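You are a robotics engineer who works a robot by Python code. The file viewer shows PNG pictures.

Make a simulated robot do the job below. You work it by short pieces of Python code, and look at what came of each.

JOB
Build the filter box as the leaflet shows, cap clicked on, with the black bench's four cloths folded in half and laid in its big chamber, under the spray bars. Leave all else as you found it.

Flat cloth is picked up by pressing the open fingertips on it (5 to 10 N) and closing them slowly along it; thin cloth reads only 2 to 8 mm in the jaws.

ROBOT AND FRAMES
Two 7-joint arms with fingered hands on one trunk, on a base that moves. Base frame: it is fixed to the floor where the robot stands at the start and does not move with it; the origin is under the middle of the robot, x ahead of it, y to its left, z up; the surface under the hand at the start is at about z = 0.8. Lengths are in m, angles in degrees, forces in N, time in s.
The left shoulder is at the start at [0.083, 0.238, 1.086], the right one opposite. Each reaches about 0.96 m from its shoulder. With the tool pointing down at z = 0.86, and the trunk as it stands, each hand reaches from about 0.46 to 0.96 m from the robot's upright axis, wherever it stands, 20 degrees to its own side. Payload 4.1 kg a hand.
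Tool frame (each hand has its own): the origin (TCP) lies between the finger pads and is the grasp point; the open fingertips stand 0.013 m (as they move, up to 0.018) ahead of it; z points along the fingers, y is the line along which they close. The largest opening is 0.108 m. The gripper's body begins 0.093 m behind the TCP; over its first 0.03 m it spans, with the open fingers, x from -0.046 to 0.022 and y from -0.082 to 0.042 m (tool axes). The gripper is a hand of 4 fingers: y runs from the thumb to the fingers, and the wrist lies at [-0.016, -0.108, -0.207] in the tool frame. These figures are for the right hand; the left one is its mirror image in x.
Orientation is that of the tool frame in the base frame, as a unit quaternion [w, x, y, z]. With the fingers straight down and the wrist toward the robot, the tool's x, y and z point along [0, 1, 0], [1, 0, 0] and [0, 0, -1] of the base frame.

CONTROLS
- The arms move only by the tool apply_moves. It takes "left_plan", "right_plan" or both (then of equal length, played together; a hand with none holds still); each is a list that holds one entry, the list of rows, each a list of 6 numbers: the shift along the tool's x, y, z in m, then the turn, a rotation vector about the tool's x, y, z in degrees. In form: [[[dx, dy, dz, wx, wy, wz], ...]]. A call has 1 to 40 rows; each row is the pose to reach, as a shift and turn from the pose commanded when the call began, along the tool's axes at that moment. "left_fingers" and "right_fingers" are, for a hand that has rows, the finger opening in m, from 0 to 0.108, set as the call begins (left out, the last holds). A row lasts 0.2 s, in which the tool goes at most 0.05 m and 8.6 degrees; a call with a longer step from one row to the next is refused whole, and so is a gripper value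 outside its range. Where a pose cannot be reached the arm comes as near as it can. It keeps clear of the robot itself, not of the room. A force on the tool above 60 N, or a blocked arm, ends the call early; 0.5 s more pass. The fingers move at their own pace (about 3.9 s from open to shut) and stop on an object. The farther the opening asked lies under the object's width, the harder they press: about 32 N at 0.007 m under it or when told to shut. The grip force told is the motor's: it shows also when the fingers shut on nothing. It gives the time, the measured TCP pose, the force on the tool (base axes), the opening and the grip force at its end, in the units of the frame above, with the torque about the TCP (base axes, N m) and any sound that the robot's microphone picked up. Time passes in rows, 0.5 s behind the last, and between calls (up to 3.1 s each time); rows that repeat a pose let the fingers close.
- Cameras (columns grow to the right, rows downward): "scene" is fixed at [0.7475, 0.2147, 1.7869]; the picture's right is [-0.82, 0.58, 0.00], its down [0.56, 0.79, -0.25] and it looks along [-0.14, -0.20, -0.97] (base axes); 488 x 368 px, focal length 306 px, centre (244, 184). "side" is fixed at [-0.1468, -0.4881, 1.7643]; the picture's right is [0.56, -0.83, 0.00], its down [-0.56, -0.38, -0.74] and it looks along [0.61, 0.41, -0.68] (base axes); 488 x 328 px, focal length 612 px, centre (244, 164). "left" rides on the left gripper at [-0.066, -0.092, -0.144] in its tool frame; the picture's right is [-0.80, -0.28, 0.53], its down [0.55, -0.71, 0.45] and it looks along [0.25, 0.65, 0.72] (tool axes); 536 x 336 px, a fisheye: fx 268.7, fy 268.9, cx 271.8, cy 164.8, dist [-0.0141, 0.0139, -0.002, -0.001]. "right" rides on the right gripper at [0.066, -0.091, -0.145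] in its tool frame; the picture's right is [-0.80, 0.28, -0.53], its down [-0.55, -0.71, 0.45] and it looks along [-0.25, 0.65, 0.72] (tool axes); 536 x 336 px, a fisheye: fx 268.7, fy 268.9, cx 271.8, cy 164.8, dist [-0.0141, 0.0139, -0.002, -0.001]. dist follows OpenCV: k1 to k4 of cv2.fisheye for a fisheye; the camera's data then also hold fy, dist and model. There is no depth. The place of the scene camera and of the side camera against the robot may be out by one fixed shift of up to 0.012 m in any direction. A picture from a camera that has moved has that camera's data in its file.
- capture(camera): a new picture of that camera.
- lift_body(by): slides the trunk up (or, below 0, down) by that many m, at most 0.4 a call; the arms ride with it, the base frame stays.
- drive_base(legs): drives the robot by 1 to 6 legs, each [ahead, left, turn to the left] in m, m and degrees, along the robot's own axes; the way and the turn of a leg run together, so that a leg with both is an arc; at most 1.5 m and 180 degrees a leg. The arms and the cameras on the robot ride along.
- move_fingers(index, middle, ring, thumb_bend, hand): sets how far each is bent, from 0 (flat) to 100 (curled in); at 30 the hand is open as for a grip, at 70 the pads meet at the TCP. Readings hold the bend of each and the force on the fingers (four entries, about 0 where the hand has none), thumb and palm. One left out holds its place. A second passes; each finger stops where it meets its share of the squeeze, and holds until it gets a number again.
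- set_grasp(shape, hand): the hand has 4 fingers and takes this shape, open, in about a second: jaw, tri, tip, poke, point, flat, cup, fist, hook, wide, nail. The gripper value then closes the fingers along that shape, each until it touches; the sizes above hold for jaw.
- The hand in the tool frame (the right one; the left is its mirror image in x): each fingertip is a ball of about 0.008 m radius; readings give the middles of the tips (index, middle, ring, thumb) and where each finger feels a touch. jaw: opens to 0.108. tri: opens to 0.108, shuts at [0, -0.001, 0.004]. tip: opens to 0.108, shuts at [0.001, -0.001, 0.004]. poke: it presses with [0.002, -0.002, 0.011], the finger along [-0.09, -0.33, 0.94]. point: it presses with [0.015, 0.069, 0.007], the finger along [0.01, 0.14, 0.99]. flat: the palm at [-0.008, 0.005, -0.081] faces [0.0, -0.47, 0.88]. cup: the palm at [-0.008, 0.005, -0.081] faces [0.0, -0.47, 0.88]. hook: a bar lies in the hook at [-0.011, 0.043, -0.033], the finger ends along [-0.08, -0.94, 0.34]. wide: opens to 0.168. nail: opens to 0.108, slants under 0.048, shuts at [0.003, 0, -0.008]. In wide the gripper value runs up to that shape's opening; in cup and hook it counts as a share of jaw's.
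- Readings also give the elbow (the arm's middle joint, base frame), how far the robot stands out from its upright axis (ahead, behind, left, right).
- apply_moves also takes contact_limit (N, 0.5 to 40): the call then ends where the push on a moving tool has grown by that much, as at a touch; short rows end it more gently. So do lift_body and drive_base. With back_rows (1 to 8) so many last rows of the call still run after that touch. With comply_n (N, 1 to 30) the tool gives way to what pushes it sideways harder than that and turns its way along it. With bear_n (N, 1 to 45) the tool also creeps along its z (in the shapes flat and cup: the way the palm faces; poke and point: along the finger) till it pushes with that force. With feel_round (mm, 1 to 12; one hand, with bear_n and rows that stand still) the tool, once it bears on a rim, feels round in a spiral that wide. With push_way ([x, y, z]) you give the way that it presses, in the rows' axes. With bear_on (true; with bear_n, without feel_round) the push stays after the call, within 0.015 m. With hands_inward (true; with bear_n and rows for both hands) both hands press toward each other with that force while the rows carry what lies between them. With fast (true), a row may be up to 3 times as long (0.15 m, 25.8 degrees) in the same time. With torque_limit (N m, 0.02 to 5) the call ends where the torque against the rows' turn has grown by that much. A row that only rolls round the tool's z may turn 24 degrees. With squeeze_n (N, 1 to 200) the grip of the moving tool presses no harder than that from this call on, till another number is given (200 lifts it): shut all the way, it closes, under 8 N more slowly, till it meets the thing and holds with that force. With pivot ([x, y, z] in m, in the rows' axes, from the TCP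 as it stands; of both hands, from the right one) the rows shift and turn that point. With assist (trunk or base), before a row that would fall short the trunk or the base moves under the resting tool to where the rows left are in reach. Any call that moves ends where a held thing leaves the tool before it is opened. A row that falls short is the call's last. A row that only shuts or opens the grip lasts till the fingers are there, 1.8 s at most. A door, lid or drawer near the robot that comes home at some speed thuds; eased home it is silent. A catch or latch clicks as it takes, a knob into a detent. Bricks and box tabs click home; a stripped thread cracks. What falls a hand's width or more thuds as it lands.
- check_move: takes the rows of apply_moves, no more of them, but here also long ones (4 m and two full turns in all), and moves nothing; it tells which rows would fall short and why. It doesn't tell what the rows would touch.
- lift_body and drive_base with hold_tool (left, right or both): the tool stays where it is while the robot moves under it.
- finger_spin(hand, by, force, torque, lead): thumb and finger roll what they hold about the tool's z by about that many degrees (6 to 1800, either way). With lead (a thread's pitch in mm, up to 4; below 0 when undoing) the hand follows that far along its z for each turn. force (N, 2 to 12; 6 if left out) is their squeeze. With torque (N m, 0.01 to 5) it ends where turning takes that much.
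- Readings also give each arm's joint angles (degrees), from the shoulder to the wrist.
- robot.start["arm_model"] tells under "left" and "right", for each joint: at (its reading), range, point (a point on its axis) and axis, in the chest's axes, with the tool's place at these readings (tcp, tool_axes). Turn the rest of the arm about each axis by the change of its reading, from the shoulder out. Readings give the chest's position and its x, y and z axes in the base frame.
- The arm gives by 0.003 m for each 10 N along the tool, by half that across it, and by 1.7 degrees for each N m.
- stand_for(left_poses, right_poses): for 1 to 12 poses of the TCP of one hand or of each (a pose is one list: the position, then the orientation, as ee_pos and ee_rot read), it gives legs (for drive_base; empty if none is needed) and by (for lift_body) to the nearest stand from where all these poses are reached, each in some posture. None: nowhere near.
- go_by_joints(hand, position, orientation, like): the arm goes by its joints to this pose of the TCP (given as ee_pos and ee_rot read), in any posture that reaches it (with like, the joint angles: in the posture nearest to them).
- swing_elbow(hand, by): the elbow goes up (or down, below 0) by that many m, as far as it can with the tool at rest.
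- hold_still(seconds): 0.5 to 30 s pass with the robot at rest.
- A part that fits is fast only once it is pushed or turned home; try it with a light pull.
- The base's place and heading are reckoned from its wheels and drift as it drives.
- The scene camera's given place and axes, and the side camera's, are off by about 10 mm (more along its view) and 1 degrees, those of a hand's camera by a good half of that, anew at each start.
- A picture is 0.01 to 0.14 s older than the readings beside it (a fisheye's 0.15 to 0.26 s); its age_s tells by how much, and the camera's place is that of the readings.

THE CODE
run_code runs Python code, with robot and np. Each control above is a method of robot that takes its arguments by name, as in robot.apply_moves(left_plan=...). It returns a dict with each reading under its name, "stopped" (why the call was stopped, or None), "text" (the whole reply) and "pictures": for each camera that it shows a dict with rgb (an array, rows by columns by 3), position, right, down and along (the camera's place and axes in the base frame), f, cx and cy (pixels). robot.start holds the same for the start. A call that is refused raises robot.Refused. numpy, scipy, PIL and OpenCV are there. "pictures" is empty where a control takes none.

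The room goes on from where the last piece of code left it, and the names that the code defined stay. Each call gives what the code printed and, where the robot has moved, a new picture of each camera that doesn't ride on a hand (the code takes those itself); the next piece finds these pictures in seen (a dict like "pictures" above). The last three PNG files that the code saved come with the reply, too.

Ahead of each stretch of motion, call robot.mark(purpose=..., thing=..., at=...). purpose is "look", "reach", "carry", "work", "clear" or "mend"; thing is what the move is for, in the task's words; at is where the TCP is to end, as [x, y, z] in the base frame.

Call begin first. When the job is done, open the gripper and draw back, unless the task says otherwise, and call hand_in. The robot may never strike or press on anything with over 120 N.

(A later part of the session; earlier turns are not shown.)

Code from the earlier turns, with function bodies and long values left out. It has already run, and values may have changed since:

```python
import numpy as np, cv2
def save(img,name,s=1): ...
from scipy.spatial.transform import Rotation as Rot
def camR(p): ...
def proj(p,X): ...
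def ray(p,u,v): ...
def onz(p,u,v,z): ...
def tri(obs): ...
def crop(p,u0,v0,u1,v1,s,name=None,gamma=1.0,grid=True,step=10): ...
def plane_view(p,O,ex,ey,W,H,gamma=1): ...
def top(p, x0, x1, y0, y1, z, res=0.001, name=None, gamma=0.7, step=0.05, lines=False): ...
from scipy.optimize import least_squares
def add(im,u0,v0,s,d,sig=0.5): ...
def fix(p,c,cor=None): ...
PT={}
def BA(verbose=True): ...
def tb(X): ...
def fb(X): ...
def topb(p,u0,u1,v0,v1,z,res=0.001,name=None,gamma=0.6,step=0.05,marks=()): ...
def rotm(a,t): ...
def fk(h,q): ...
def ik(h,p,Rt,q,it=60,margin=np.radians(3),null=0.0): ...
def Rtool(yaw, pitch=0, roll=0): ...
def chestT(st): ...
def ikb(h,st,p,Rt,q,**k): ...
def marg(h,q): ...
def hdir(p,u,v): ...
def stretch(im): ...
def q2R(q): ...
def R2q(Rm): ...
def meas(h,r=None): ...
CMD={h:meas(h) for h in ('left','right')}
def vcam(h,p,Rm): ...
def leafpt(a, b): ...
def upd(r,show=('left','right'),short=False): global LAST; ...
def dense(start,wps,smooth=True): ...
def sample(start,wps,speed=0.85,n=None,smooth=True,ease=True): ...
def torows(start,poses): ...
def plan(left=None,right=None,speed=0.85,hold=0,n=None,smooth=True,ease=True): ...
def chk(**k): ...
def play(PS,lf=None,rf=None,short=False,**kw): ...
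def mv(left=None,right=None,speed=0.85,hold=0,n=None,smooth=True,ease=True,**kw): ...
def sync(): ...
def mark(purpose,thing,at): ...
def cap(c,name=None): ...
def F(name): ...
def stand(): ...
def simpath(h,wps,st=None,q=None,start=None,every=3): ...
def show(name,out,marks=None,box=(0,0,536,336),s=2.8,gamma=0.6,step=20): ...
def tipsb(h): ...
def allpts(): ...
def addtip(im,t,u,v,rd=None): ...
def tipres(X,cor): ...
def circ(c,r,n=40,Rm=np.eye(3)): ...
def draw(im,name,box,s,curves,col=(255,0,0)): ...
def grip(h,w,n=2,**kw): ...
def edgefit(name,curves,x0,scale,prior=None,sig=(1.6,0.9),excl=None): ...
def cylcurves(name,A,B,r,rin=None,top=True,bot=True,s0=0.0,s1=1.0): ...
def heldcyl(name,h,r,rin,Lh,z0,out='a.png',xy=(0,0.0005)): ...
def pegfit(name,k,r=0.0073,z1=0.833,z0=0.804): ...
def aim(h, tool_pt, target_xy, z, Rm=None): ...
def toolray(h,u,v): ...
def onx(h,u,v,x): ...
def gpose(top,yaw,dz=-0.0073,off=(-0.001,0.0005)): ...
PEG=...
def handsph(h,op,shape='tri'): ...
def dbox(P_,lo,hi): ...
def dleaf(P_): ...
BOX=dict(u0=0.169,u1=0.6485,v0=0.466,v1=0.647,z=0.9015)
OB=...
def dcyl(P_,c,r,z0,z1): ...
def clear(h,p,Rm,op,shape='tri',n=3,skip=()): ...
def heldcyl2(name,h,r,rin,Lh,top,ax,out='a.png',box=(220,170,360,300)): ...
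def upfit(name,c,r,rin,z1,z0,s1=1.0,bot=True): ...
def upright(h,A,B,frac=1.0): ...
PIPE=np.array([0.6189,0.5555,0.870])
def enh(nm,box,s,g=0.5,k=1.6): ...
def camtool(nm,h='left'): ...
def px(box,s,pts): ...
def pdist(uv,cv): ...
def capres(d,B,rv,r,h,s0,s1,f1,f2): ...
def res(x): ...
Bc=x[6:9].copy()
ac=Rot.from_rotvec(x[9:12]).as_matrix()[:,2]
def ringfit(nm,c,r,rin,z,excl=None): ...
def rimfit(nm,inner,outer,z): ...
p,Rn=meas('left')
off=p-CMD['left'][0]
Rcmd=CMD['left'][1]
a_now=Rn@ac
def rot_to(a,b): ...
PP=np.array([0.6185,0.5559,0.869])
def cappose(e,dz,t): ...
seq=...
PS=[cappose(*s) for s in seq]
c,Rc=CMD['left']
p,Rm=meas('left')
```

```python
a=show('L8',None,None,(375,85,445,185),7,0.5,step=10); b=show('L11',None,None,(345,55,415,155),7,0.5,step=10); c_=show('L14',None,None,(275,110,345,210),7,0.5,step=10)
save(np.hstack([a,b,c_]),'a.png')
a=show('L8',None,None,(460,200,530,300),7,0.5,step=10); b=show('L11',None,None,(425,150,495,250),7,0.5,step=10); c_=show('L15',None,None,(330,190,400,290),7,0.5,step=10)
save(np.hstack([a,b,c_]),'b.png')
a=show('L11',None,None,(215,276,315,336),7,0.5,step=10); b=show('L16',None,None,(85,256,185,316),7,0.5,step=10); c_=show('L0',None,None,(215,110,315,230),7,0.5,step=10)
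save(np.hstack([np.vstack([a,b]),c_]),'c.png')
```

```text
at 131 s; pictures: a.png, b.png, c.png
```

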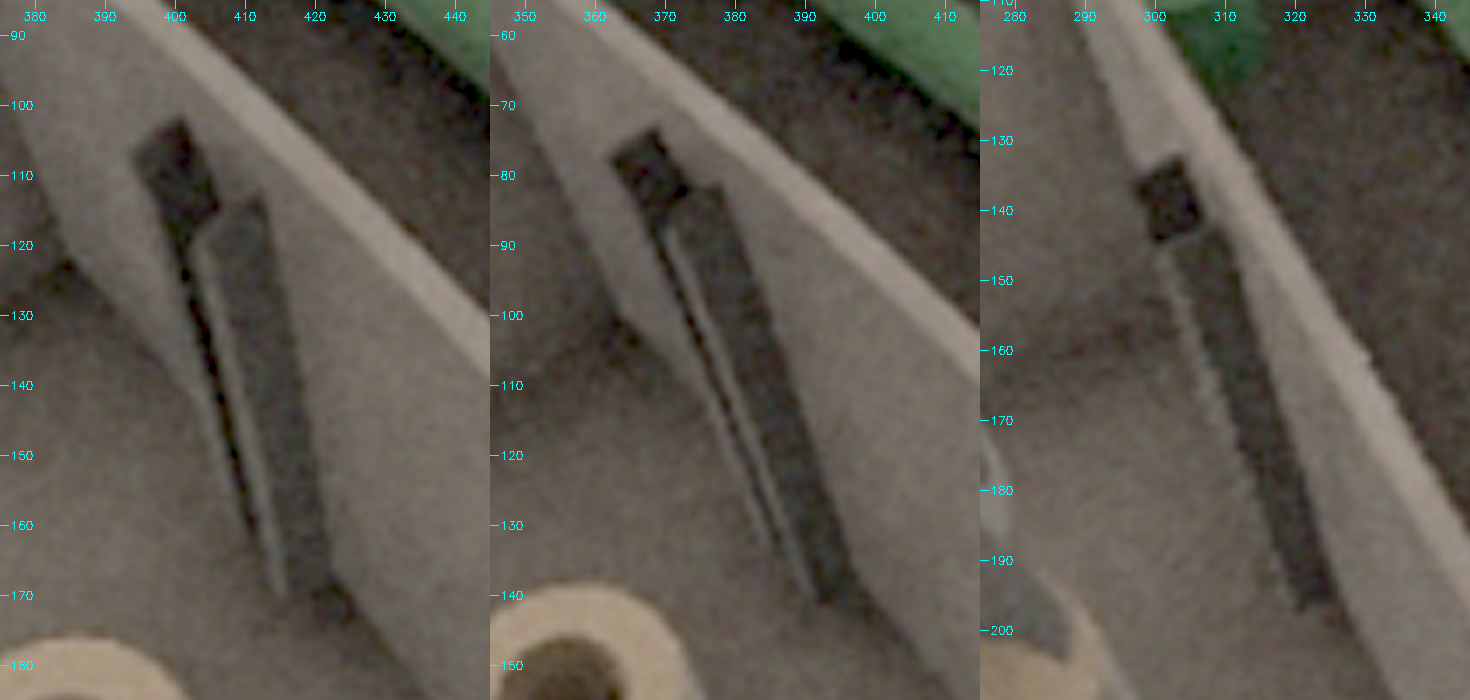

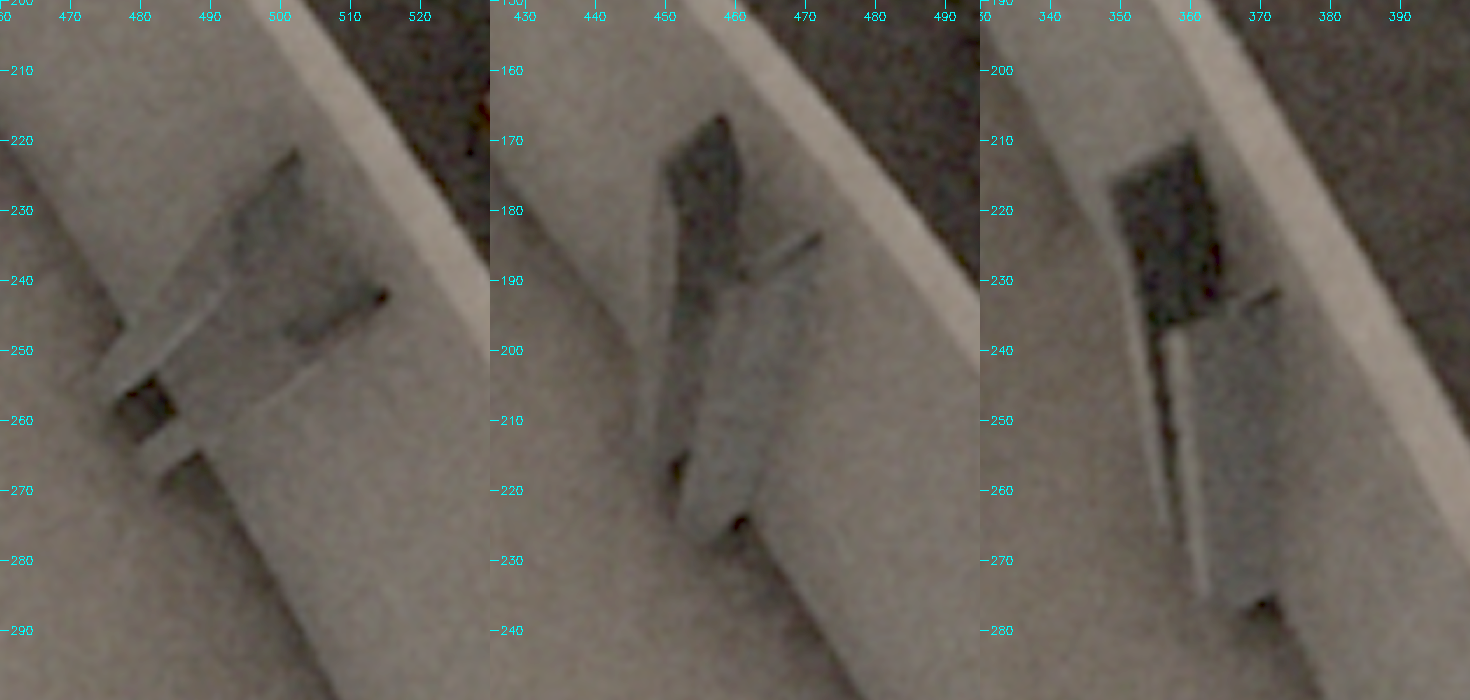

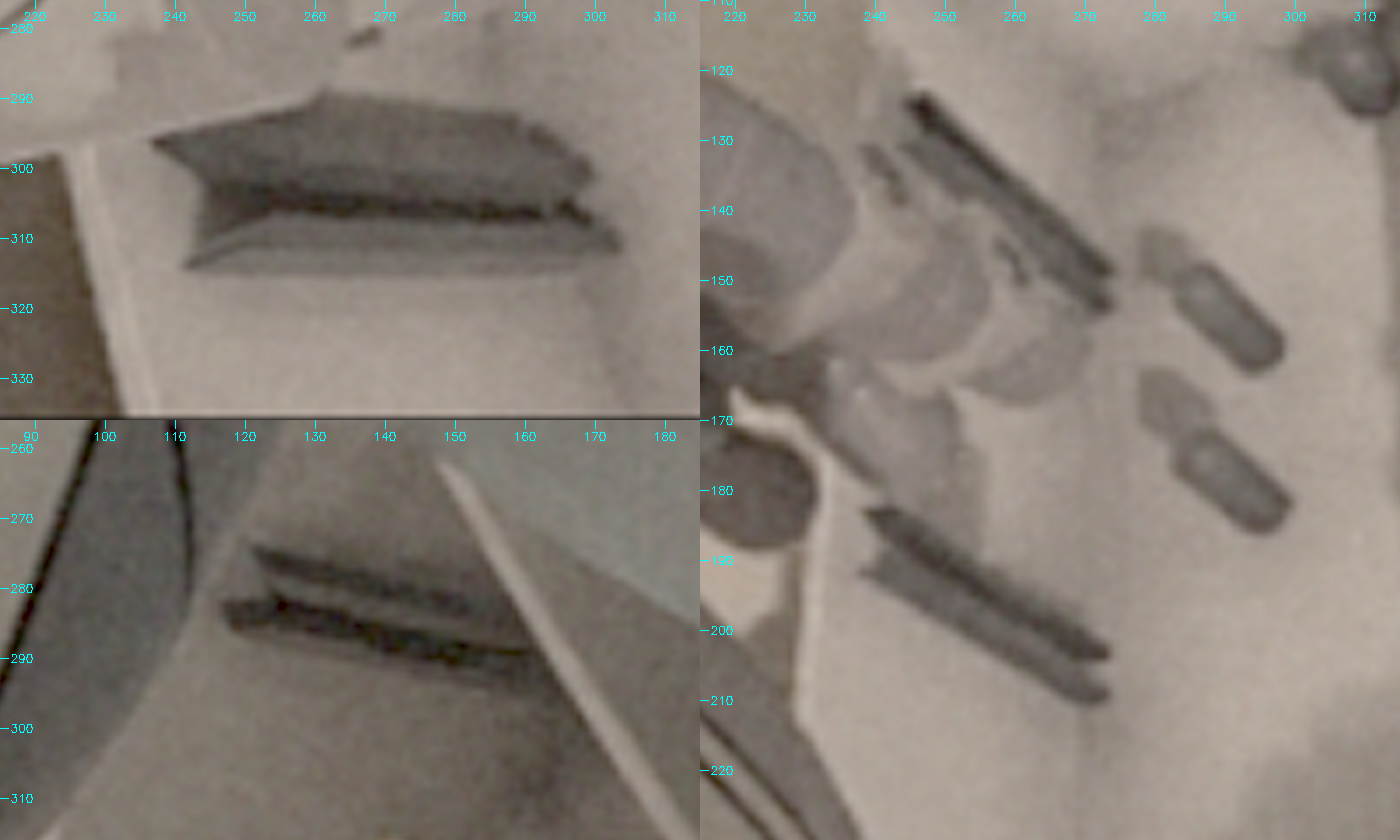

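```python
def T3(*obs):
    X,e=tri([(F(n),u0+x/s,v0+y/s) for n,u0,v0,s,x,y in obs]); return tb(X).round(4),round(float(np.abs(e).max()),1)
A8=('L8',375,85,7);A11=('L11',345,55,7);A14=('L14',275,110,7)
print('A far wall',T3((*A8,183,118),(*A11,167,128),(*A14,205,154)))
print('A far tip',T3((*A8,131,155),(*A11,118,160),(*A14,152,183)))
print('A near wall',T3((*A8,263,197),(*A11,231,184),(*A14,240,215)))
print('A near bottom',T3((*A8,283,597),(*A11,326,603),(*A14,322,610)))
B8=('L8',460,200,7);B11=('L11',425,150,7);B15=('L15',330,190,7)
print('B far wall',T3((*B8,299,152),(*B11,233,113),(*B15,215,140)))
print('B far tip',T3((*B11,172,160),(*B15,128,180)))
print('B near wall',T3((*B8,390,293),(*B11,333,232),(*B15,302,290)))
print('B near bottom',T3((*B8,157,478),(*B11,208,543),(*B15,226,608)))
def onv(n,u0,v0,s,x,y,v):
    p=F(n); o=tb(p['position']); d=tb(ray(p,u0+x/s,v0+y/s)); return (o+d*(v-o[1])/d[1]).round(4)
def onzb(n,u0,v0,s,x,y,z): return tb(onz(F(n),u0+x/s,v0+y/s,z)).round(4)
print('left B',onv('L11',215,276,7,150,140,0.6415),onv('L11',215,276,7,183,267,0.6415),onv('L0',215,110,7,160,513,0.6415),onv('L0',215,110,7,160,570,0.6415))
print('left A',onv('L16',85,256,7,250,128,0.6415),onv('L16',85,256,7,222,185,0.6415),onv('L0',215,110,7,205,100,0.6415),onv('L0',215,110,7,197,143,0.6415))
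# rim strips rectified
ims=[topb(F(n),0.40,0.66,0.45,0.485,0.9005,res=0.00025,step=0.01,gamma=0.6) for n in ('L5','L8','L11','L15')]+[topb(F(n),0.40,0.66,0.625,0.66,0.9005,res=0.00025,step=0.01,gamma=0.6) for n in ('L0','L8','L11','L17','S2')]
save(np.hstack([i[:1036,:139] for i in ims]),'a.png')
ims=[topb(F(n),0.32,0.53,0.32,0.36,0.8788,res=0.00025,step=0.01,gamma=0.6) for n in ('L0','L2','L14','S2')]+[topb(F(n),0.32,0.53,0.37,0.41,0.914,res=0.00025,step=0.01,gamma=0.6) for n in ('L0','L2','L14','S2')]
save(np.hstack([i[:838,:159] for i in ims]),'b.png')
```

```text
A far wall (array([0.5885, 0.4704, 0.8915]), 0.5)
A far tip (array([0.588 , 0.4778, 0.8917]), 0.4)
A near wall (array([0.5728, 0.4711, 0.8941]), 1.2)
A near bottom (array([0.5797, 0.4764, 0.7993]), 0.2)
B far wall (array([0.4796, 0.4702, 0.8915]), 0.5)
B far tip (array([0.4791, 0.4778, 0.8926]), 0.1)
B near wall (array([0.4657, 0.4699, 0.8911]), 0.3)
B near bottom (array([0.4647, 0.4784, 0.8141]), 1.1)
left B [0.4803 0.6415 0.8901] [0.4659 0.6415 0.8901] [0.4794 0.6415 0.8909] [0.467  0.6415 0.8893]
left A [0.5895 0.6415 0.8904] [0.5761 0.6415 0.8903] [0.5908 0.6415 0.8899] [0.5768 0.6415 0.8911]
at 131 s; pictures: a.png, b.png
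```

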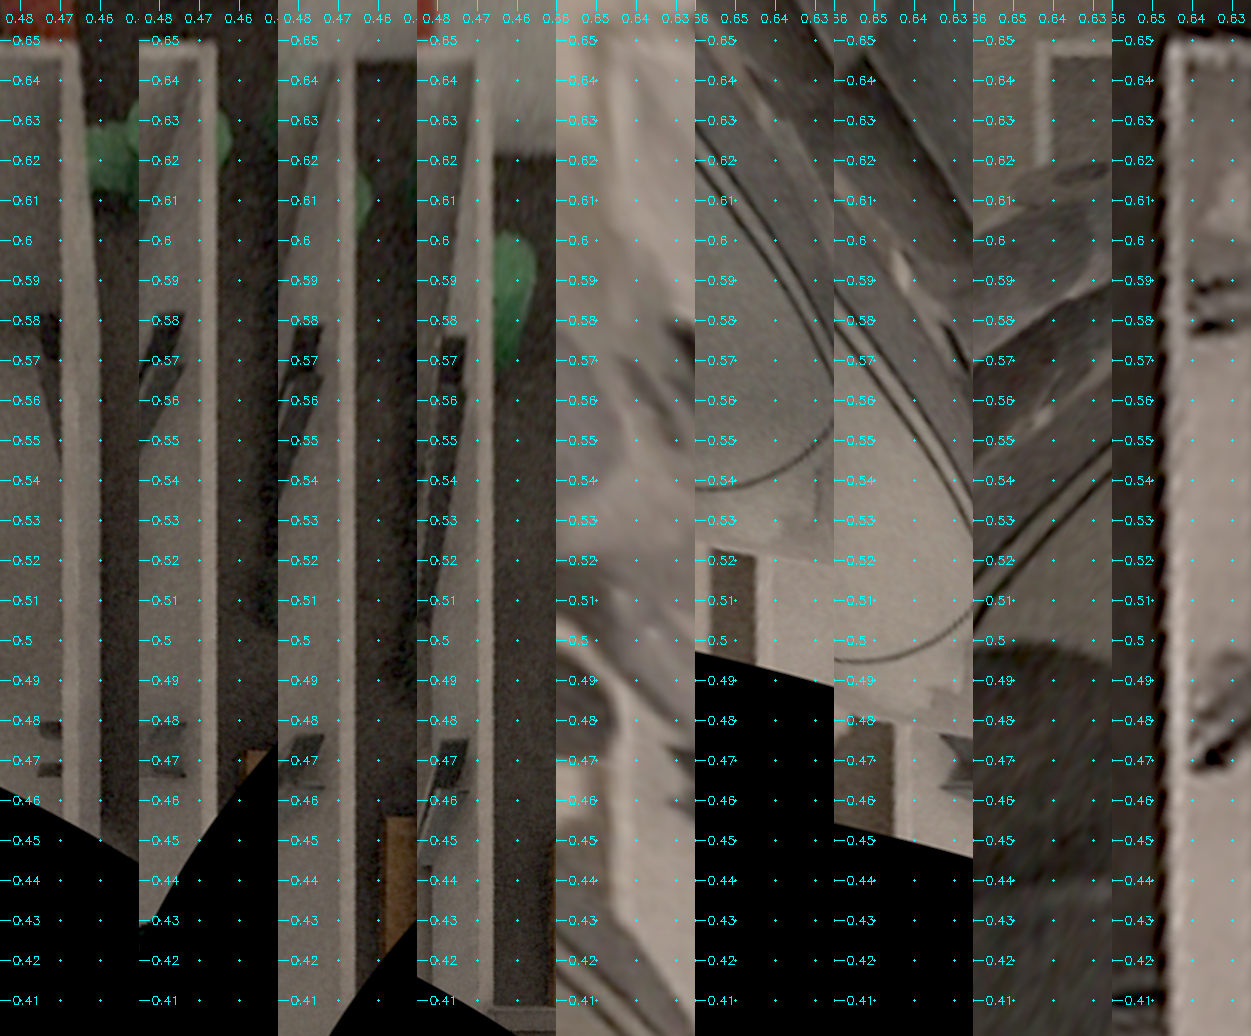

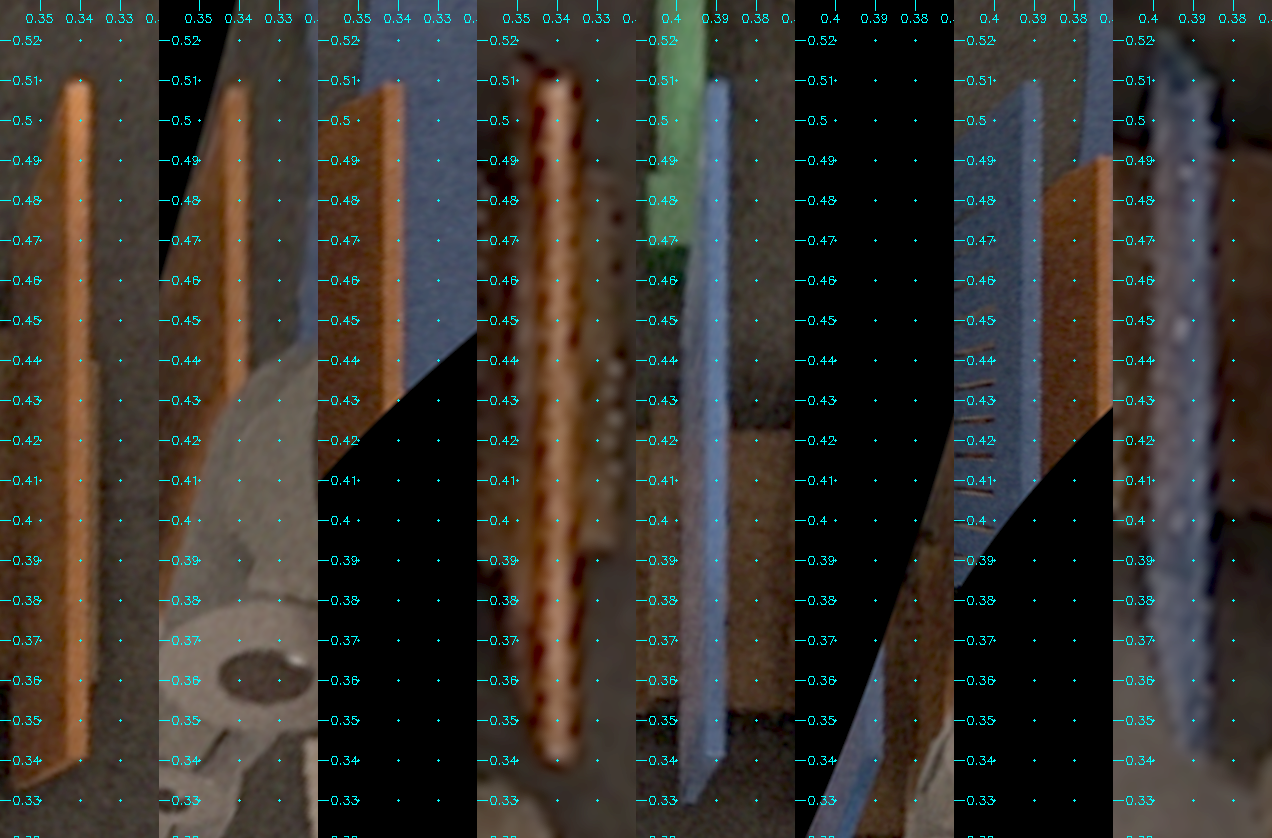

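```python
print('blue bottom',T3(('L2',220,130,6,611,1146),('L0',220,0,4,898,1051)))
print('orange bottom',T3(('L2',220,130,6,503,917),('L0',220,0,4,1055,1012)))
for n in ('oF','oN','blF','blN'): print(n,tb(PT[n]).round(4))
BOX.update(v0=0.466,v1=0.645,u1=0.649,z=0.9005)
OB['blue']=lambda P_:dbox(P_,[0.341,0.3878,0.8],[0.51,0.3932,0.914]); OB['orange']=lambda P_:dbox(P_,[0.34,0.3383,0.8],[0.51,0.3437,0.879])
OB['cap']=lambda P_:dcyl(P_,[0.6186,0.556],0.0165,0.8,0.883)
for pit in (0,-4,-8):
    for op in (0.005,0.016,0.02):
        print(pit,op,clear('left',[0.4253,0.341,0.8735],Rtool(-90,pit),op,skip=('orange',),n=2))
for z in (0.885,0.89,0.895): print(z,clear('left',[0.5825,0.5556,z],Rtool(0,-4),0.012,n=3))
c,Rc=CMD['left']
wp=[(c+[0,0,0.05],Rc),([0.56,0.5,0.97],Rtool(45)),([0.425,0.34,0.96],Rtool(-90,-4)),([0.425,0.34,0.874],Rtool(-90,-4)),([0.425,0.34,1.0],Rtool(-90,-4)),([0.5825,0.5556,1.0],Rtool(0,-4)),([0.5825,0.5556,0.89],Rtool(0,-4))]
q=simpath('left',wp,every=4)
```

```text
blue bottom (array([0.3417, 0.3902, 0.8051]), 0.2)
orange bottom (array([0.3411, 0.3392, 0.806 ]), 0.6)
oF [0.5096 0.3402 0.8778]
oN [0.3407 0.3408 0.8783]
blF [0.5098 0.3892 0.9131]
blN [0.3414 0.3891 0.9136]
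0 0.005 [(0.0002, 'blue', 'thumb'), (0.061, 'bench', 'index')]
0 0.016 [(-0.0012, 'blue', 'thumb'), (0.061, 'bench', 'index')]
0 0.02 [(-0.0017, 'blue', 'thumb'), (0.061, 'bench', 'index')]
-4 0.005 [(0.0043, 'blue', 'thumb'), (0.0603, 'bench', 'index')]
-4 0.016 [(0.0029, 'blue', 'thumb'), (0.0599, 'bench', 'index')]
-4 0.02 [(0.0024, 'blue', 'thumb'), (0.0598, 'bench', 'index')]
-8 0.005 [(0.0083, 'blue', 'thumb'), (0.0596, 'bench', 'index')]
-8 0.016 [(0.0068, 'blue', 'thumb'), (0.0588, 'bench', 'index')]
-8 0.02 [(0.0058, 'blue', 'thumb'), (0.0585, 'bench', 'index')]
0.885 [(-0.0042, 'cap', 'middle'), (0.0118, 'boxF', 'middle'), (0.0219, 'ring_p3', 'thumb')]
0.89 [(-0.0004, 'cap', 'middle'), (0.0148, 'boxF', 'middle'), (0.0254, 'ring_p3', 'thumb')]
0.895 [(0.0025, 'cap', 'middle'), (0.0183, 'boxF', 'middle'), (0.0292, 'ring_p3', 'thumb')]
0 [0.618 0.555 0.899] err 0.000 0.0 marg 15 [  48.   19.  -29.   63.    2. -100.   99.] elb [0.26 0.42 1.05]
4 [0.597 0.536 0.959] err 0.000 0.0 marg 13 [  44.   26.  -29.   84.    7. -102.   78.] elb [0.22 0.46 1.04]
8 [0.557 0.496 0.97 ] err 0.000 0.0 marg 19 [ 38.  36. -32. 104.  19. -96.  62.] elb [0.16 0.51 1.04]
12 [0.521 0.456 0.97 ] err 0.000 0.0 marg 28 [ 36.  48. -37. 116.  36. -82.  47.] elb [0.11 0.56 1.07]
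16 [0.482 0.41  0.969] err 0.000 0.0 marg 21 [ 38.  58. -43. 123.  53. -68.  26.] elb [0.08 0.59 1.12]
20 [0.449 0.37  0.967] err 0.000 0.0 marg 19 [ 43.  62. -48. 125.  73. -61.  -2.] elb [0.09 0.61 1.16]
24 [0.428 0.344 0.963] err 0.000 0.0 marg 23 [ 50.  61. -52. 121.  94. -65. -33.] elb [0.12 0.61 1.18]
28 [0.425 0.34  0.88 ] err 0.000 0.0 marg 32 [ 49.  55. -60. 112.  96. -67. -54.] elb [0.14 0.59 1.15]
32 [0.427 0.343 1.   ] err 0.000 0.0 marg 25 [ 58.  63. -55. 119. 104. -69. -42.] elb [0.13 0.61 1.22]
36 [0.479 0.414 1.   ] err 0.000 0.0 marg 31 [ 57.  66. -56. 113.  95. -60. -22.] elb [0.11 0.62 1.23]
40 [0.552 0.514 1.   ] err 0.000 0.0 marg 47 [ 59.  63. -57.  97.  84. -57.  -3.] elb [0.13 0.61 1.22]
44 [0.582 0.556 0.979] err 0.000 0.0 marg 52 [ 58.  60. -60.  92.  67. -56.  25.] elb [0.15 0.6  1.21]
47 [0.582 0.556 0.89 ] err 0.000 0.0 marg 58 [ 52.  55. -62.  86.  61. -49.  24.] elb [0.15 0.59 1.16]
at 131 s; pictures: none, as the robot has not moved
```

```python
c,Rc=CMD['left']
mark('clear','cap',[c[0],c[1],0.93])
grip('left',0.042,n=1,short=True)
mv(left=[(c+[-0.002,0,0.055],Rtool(92))],speed=0.6,short=True)
cap('left','L29')
RO=Rtool(-90,-4); g=np.array([0.4253,0.3408,0.8735])
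mark('reach','orange plate',g)
mv(left=[([0.56,0.5,0.975],Rtool(45)),([0.44,0.352,0.975],Rtool(-75,-4)),([g[0],g[1]-0.002,0.935],RO)],lf=0.02,hold=1)
cap('left','L30')
def boxedges(c,half,Rm=np.eye(3),n=12):
    out=[]; h=np.array(half)
    for ax in range(3):
        o=[i for i in range(3) if i!=ax]
        for s1 in (-1,1):
            for s2 in (-1,1):
                P_=np.zeros((n,3)); P_[:,ax]=np.linspace(-1,1,n); P_[:,o[0]]=s1; P_[:,o[1]]=s2; out.append(np.asarray(c)+(P_*h)@Rm.T)
    return out
box=(130,0,536,336); im=show('L30',None,tipsb('left'),box,3.5); save(draw(im,'L30',box,3.5,boxedges([0.4253,0.3408,0.842],[0.0845,0.0027,0.0362])+boxedges([0.4255,0.390,0.8595],[0.0845,0.0027,0.054])),'a.png')
box=(220,170,360,300); im=show('L29',None,None,box,7,step=10); save(draw(im,'L29',box,7,cylcurves('L29',np.array([0.6186,0.5559,0.883]),np.array([0.6186,0.5559,0.857]),0.0165)),'b.png')
```

```text
t 132.9 stopped: None
  TEXT: left joints allow a turn about the tool's z of: [160.0, -40.0]
  left p [0.6183 0.5551 0.8765] yaw 95.3 z [ 0.093 -0.003 -0.996] F [ 0.  -0.3 -1.4] T [ 0.23 -0.14  0.17] open 0.0429 grip 0.0 [0.0, 0.0, 0.0, 0.0, 0.1, 0.0]
t 133.7 stopped: None
  TEXT: left joints allow a turn about the tool's z of: [150.0, -30.0]
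  left p [0.6158 0.5549 0.9288] yaw 92.1 z [-0.001 -0.004 -1.   ] F [ 0.3 -0.1 -2. ] T [ 0.09 -0.1   0.11] open 0.0429 grip 0.2 [0.0, 0.0, 0.1, 0.1, 0.0, 0.1]
t 139.5 stopped: None
  TEXT: left joints allow a turn about the tool's z of: [160.0, -120.0]
  left p [0.4241 0.3395 0.9349] yaw -90.1 z [-0.008  0.066 -0.998] F [ 0.7  0.1 -1.8] T [-0.23  0.02  0.01] open 0.0205 grip 0.0 [0.0, 0.1, 0.0, 0.0, 0.1, 0.0]
    q [37.9, 46.1, -33.6, 115.9, 90.7, -89.8, -48.4] elbow [0.127 0.556 1.073] tips [[-0.0092, 0.017, 0.0045], [0.0094, 0.018, 0.0038], [0.0271, -0.0085, -0.0593], [0.001, -0.0193, 0.0034]] chest z 1.2618
at 140 s; pictures: scene, side, a.png, b.png
```

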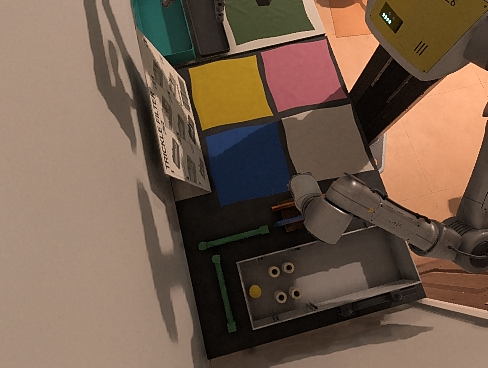

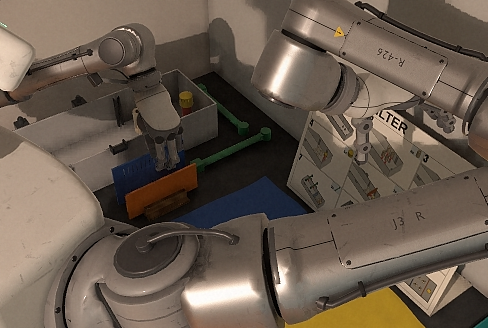

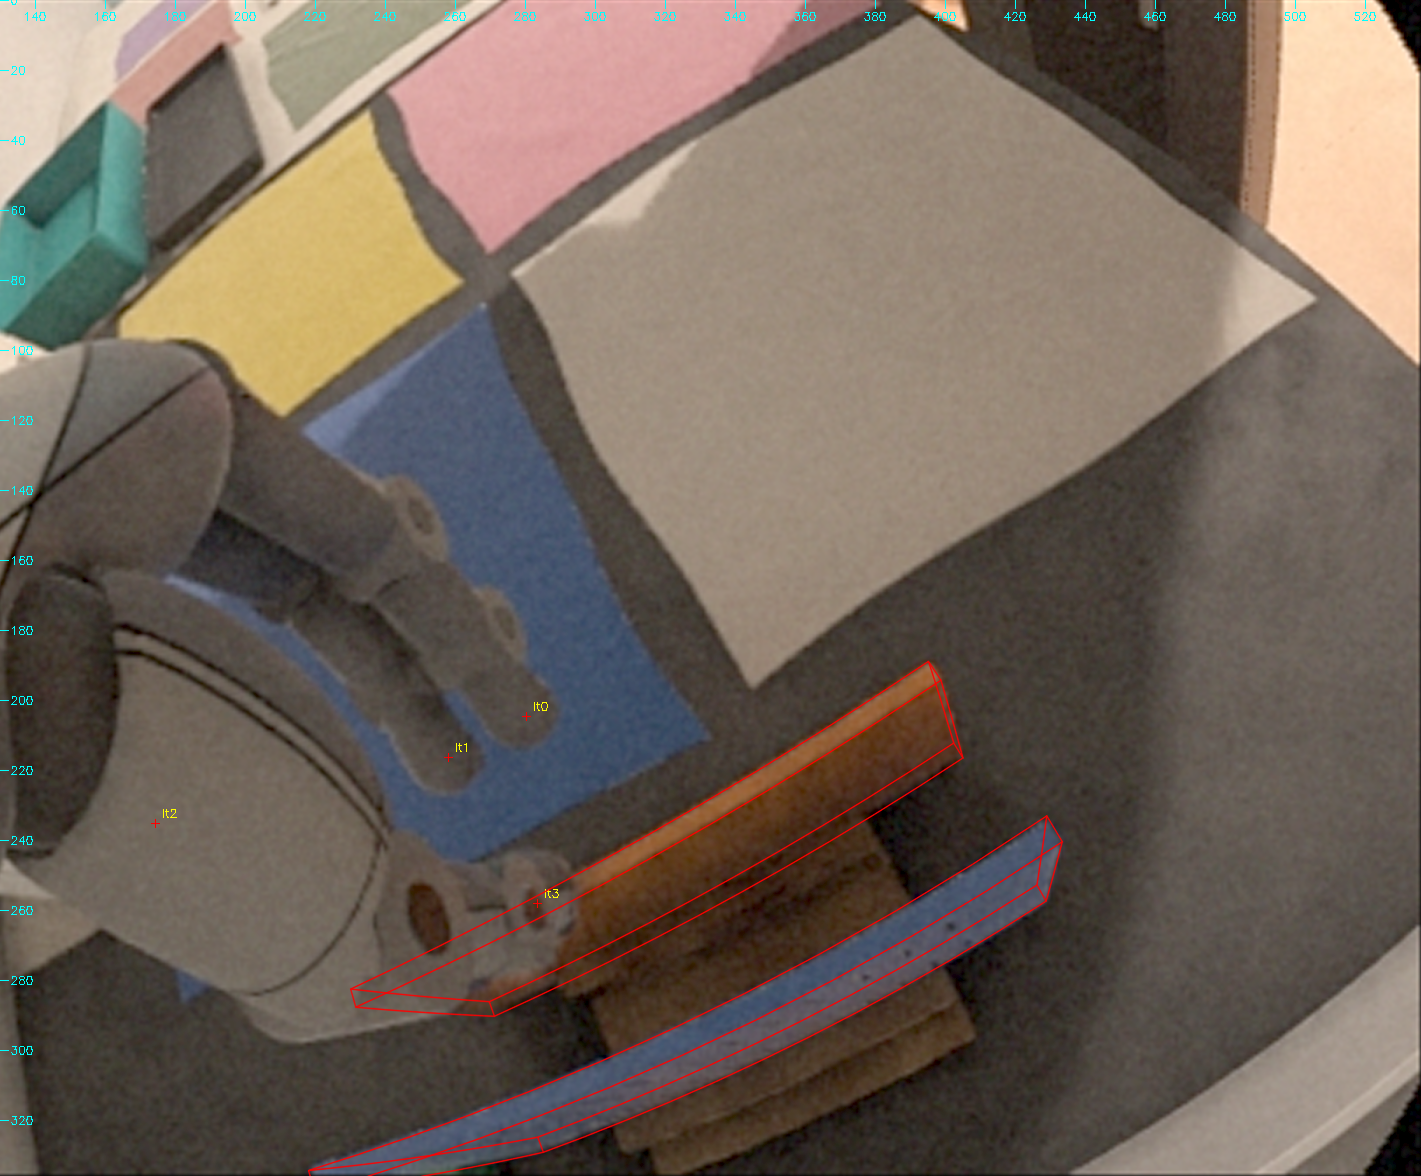

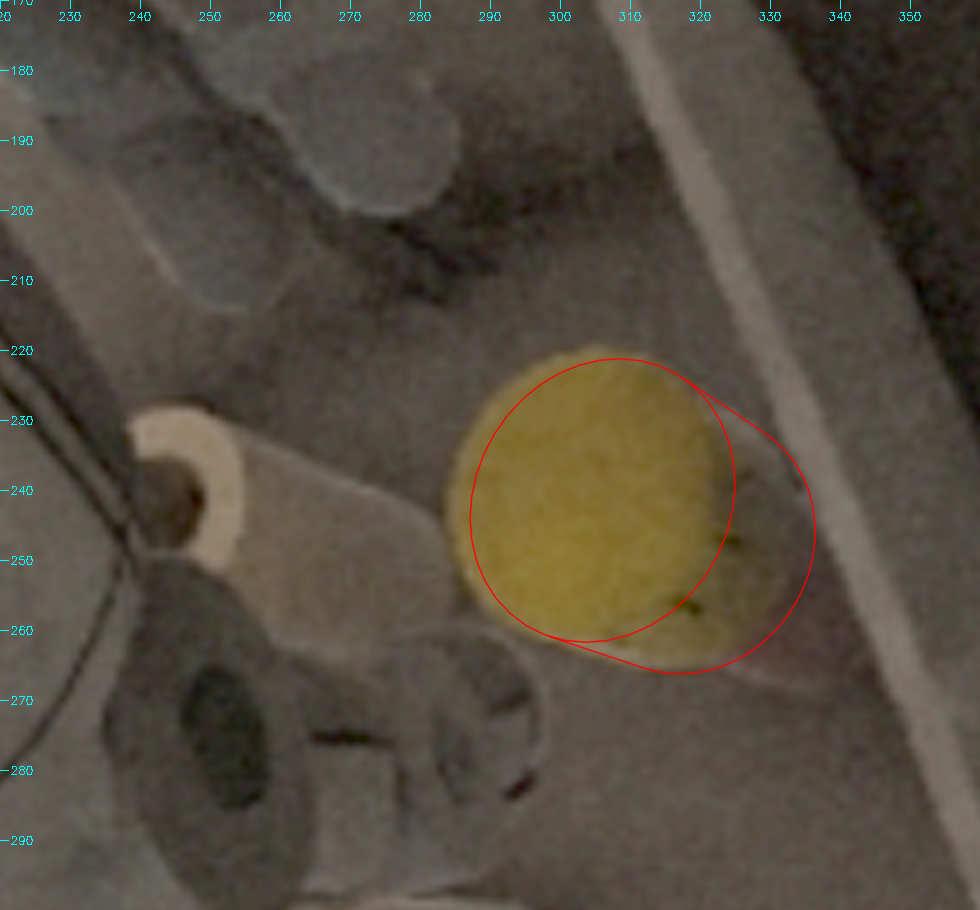

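```python
cap('side','D30'); cap('scene','S30')
ims=[]
for nm,box in (('D30',(170,83,205,118)),('S30',(238,274,273,309))):
    im=show(nm,None,None,box,20,0.6,step=10); raw=im.copy()
    draw(im,nm,box,20,cylcurves(nm,np.array([0.6186,0.5559,0.883]),np.array([0.6186,0.5559,0.857]),0.0165)+[circ(np.r_[PEG[k],0.862],0.0151) for k in PEG]); ims.append(np.hstack([raw,im]))
save(np.vstack(ims),'a.png')
```

```text
at 140 s; pictures: a.png
```

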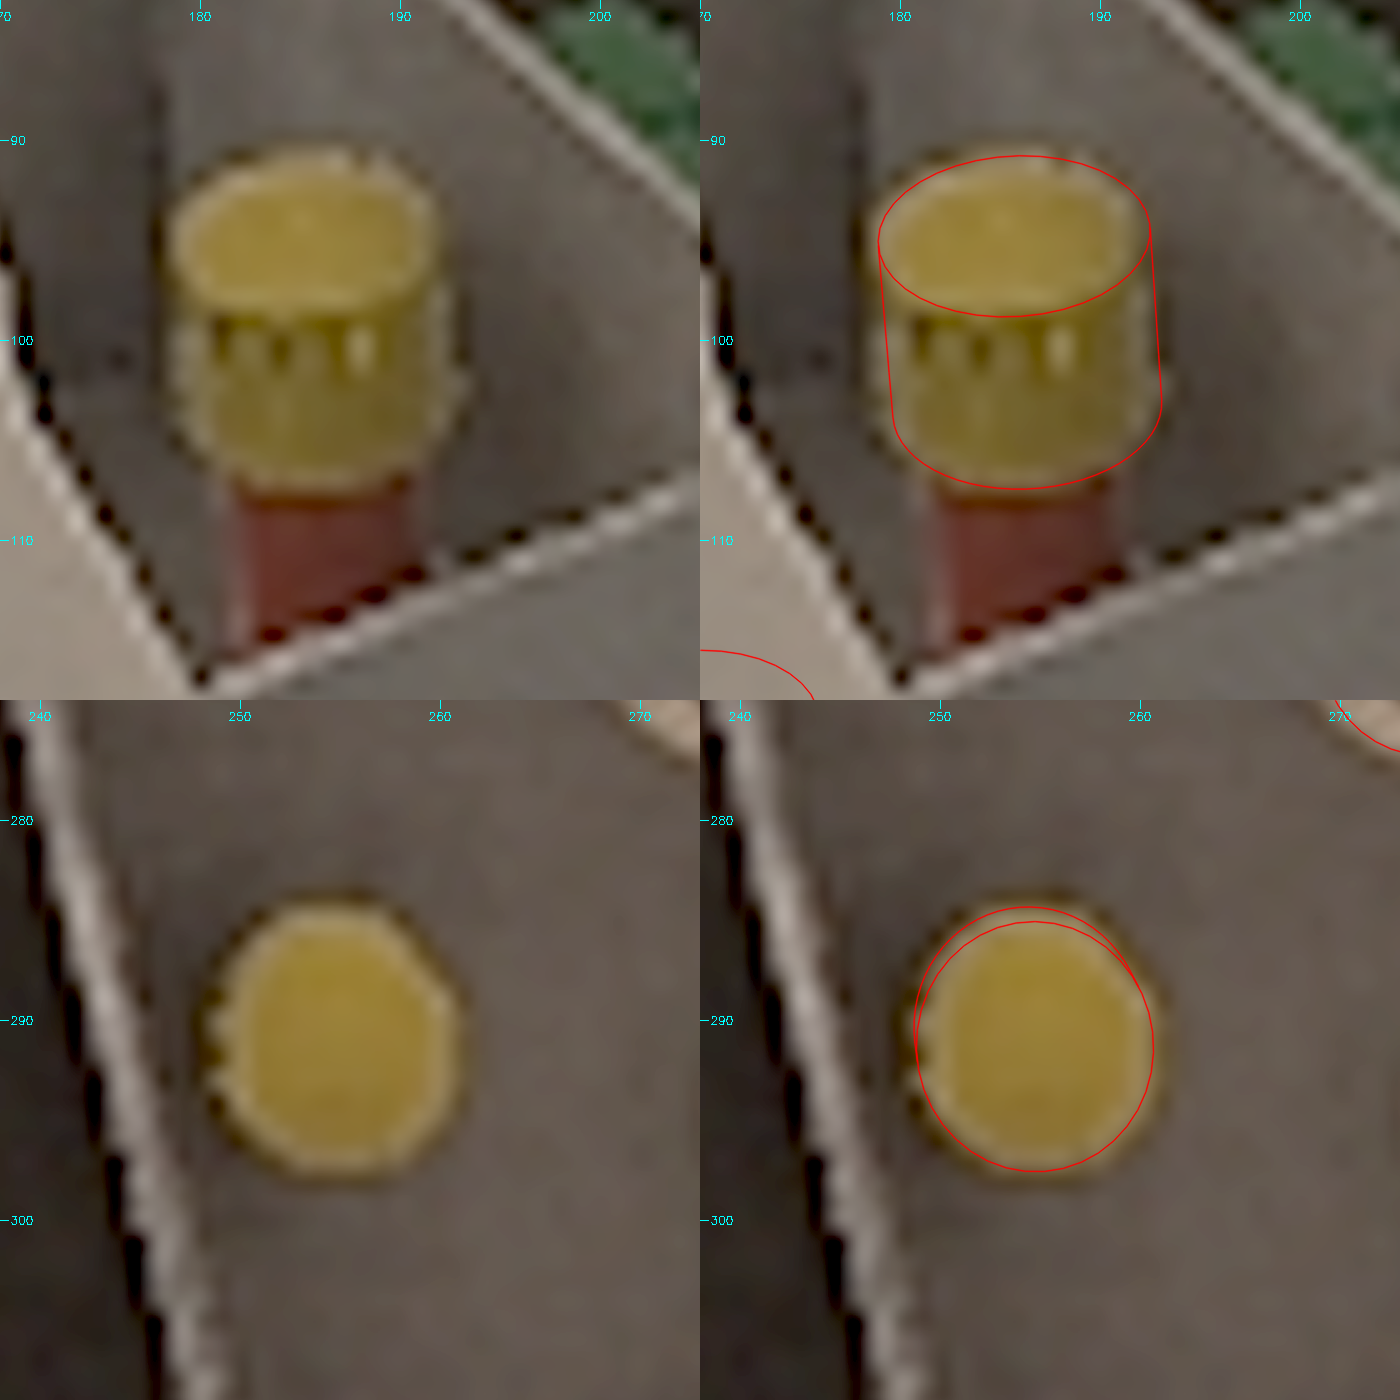

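```python
t,Rc=aim('left',[0,-0.0007,0.004],[0.4253,0.3408],0.8735)
mv(left=[(t+[0,-0.002,0.03],Rc)],speed=0.5,short=True)
r=mv(left=[(t+[0,-0.002,0.012],Rc),(t,Rc)],n=5,ease=False,contact_limit=6,short=True)
assert not r['stopped']
cap('left','L31')
grip('left',0.0,n=2)
cap('left','L32')
def platept(c,Rm,L,T,H): return boxedges(c,[L/2,T/2,H/2],Rm)
box=(200,100,480,320); im=show('L32',None,tipsb('left'),box,5); save(draw(im,'L32',box,5,boxedges([0.4253,0.3408,0.842],[0.0845,0.0027,0.0362])+boxedges([0.4255,0.390,0.8595],[0.0845,0.0027,0.054])),'a.png')
```

```text
t 140.4 stopped: None
  TEXT: left joints allow a turn about the tool's z of: [160.0, -160.0]
  left p [0.4254 0.3371 0.9037] yaw -90.0 z [-0.01   0.067 -0.998] F [ 1.  -0.9  0.6] T [0.22 0.07 0.02] open 0.0205 grip 0.1 [0.1, 0.0, 0.0, 0.0, 0.1, 0.0]
t 142.0 stopped: None
  TEXT: left joints allow a turn about the tool's z of: [160.0, -170.0]
  left p [0.4253 0.339  0.873 ] yaw -90.0 z [-0.008  0.066 -0.998] F [ 0.4 -0.6 -2.4] T [-0.18  0.01  0.11] open 0.0205 grip 0.0 [0.1, 0.0, 0.0, 0.1, 0.0, 0.0]
t 143.9 stopped: None
  TEXT: left joints allow a turn about the tool's z of: [160.0, -170.0]
  left p [0.4255 0.3392 0.8732] yaw -89.8 z [-0.008  0.066 -0.998] F [ 1.5 -0.5 -1.7] T [-0.2   0.07  0.14] open 0.0 grip 31.9 [19.7, 14.1, 0.0, 0.0, 33.8, 0.0]
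    q [34.3, 43.8, -37.3, 111.6, 85.3, -86.1, -53.7] elbow [0.116 0.543 1.048] tips [[-0.0095, 0.0058, 0.0035], [0.0089, 0.005, 0.0042], [0.0273, -0.0068, -0.0683], [-0.0011, -0.0089, 0.0021]] chest z 1.2618
at 144 s; pictures: scene, side, a.png
```

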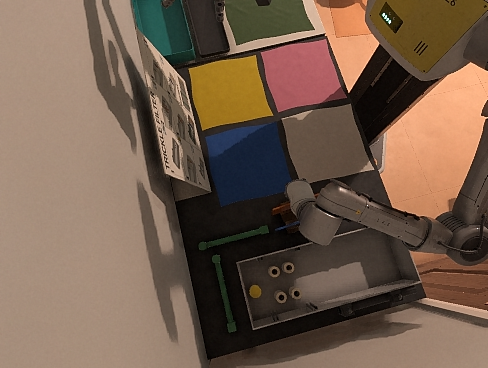

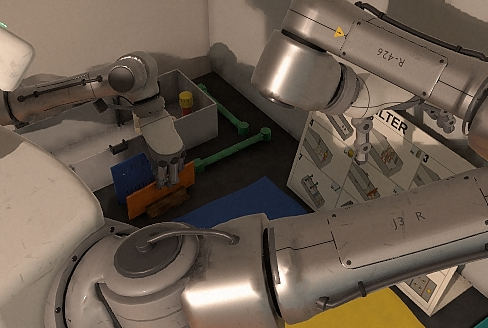

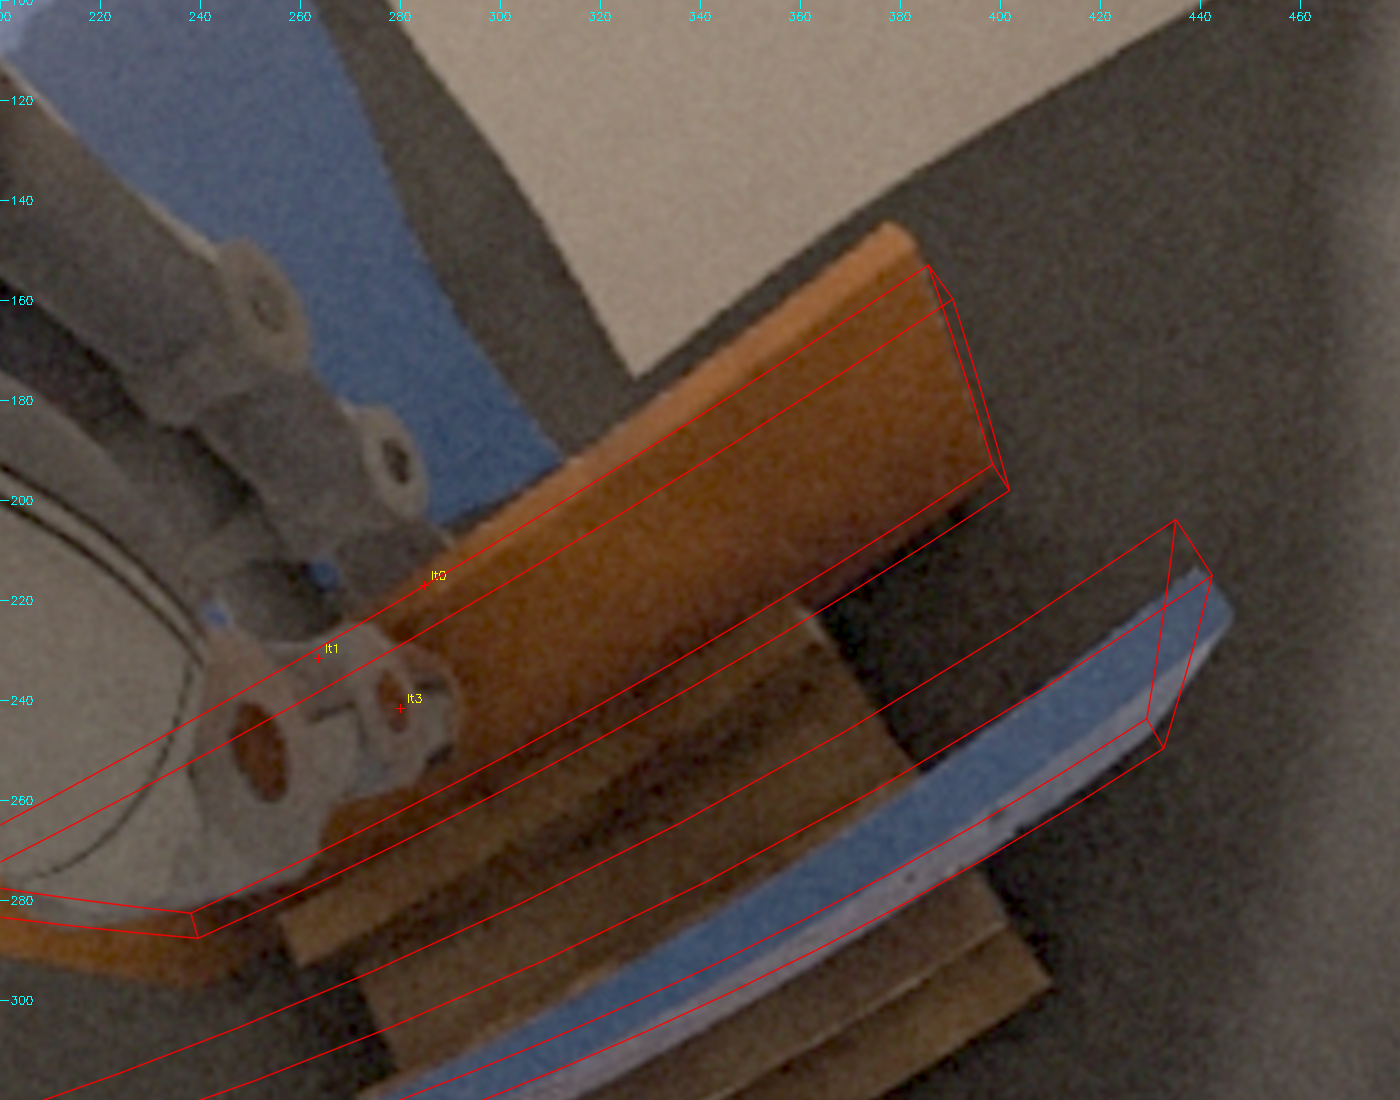

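```python
ims=[]
for nm in ('L31','L32'):
    box=(140,100,480,336); im=show(nm,None,None,box,3); ims.append(draw(im,nm,box,3,boxedges([0.4253,0.3408,0.842],[0.0845,0.0027,0.0362])+boxedges([0.4255,0.390,0.8595],[0.0845,0.0027,0.054])))
save(np.vstack(ims),'a.png')
cap('side','D32'); box=(100,120,210,230); ims=[]
for nm in ('D0','D32'):
    im=show(nm,None,None,box,7,step=10); ims.append(draw(im,nm,box,7,boxedges([0.4253,0.3408,0.842],[0.0845,0.0027,0.0362])+boxedges([0.4255,0.390,0.8595],[0.0845,0.0027,0.054])))
save(np.hstack(ims),'b.png')
```

```text
at 144 s; pictures: a.png, b.png
```

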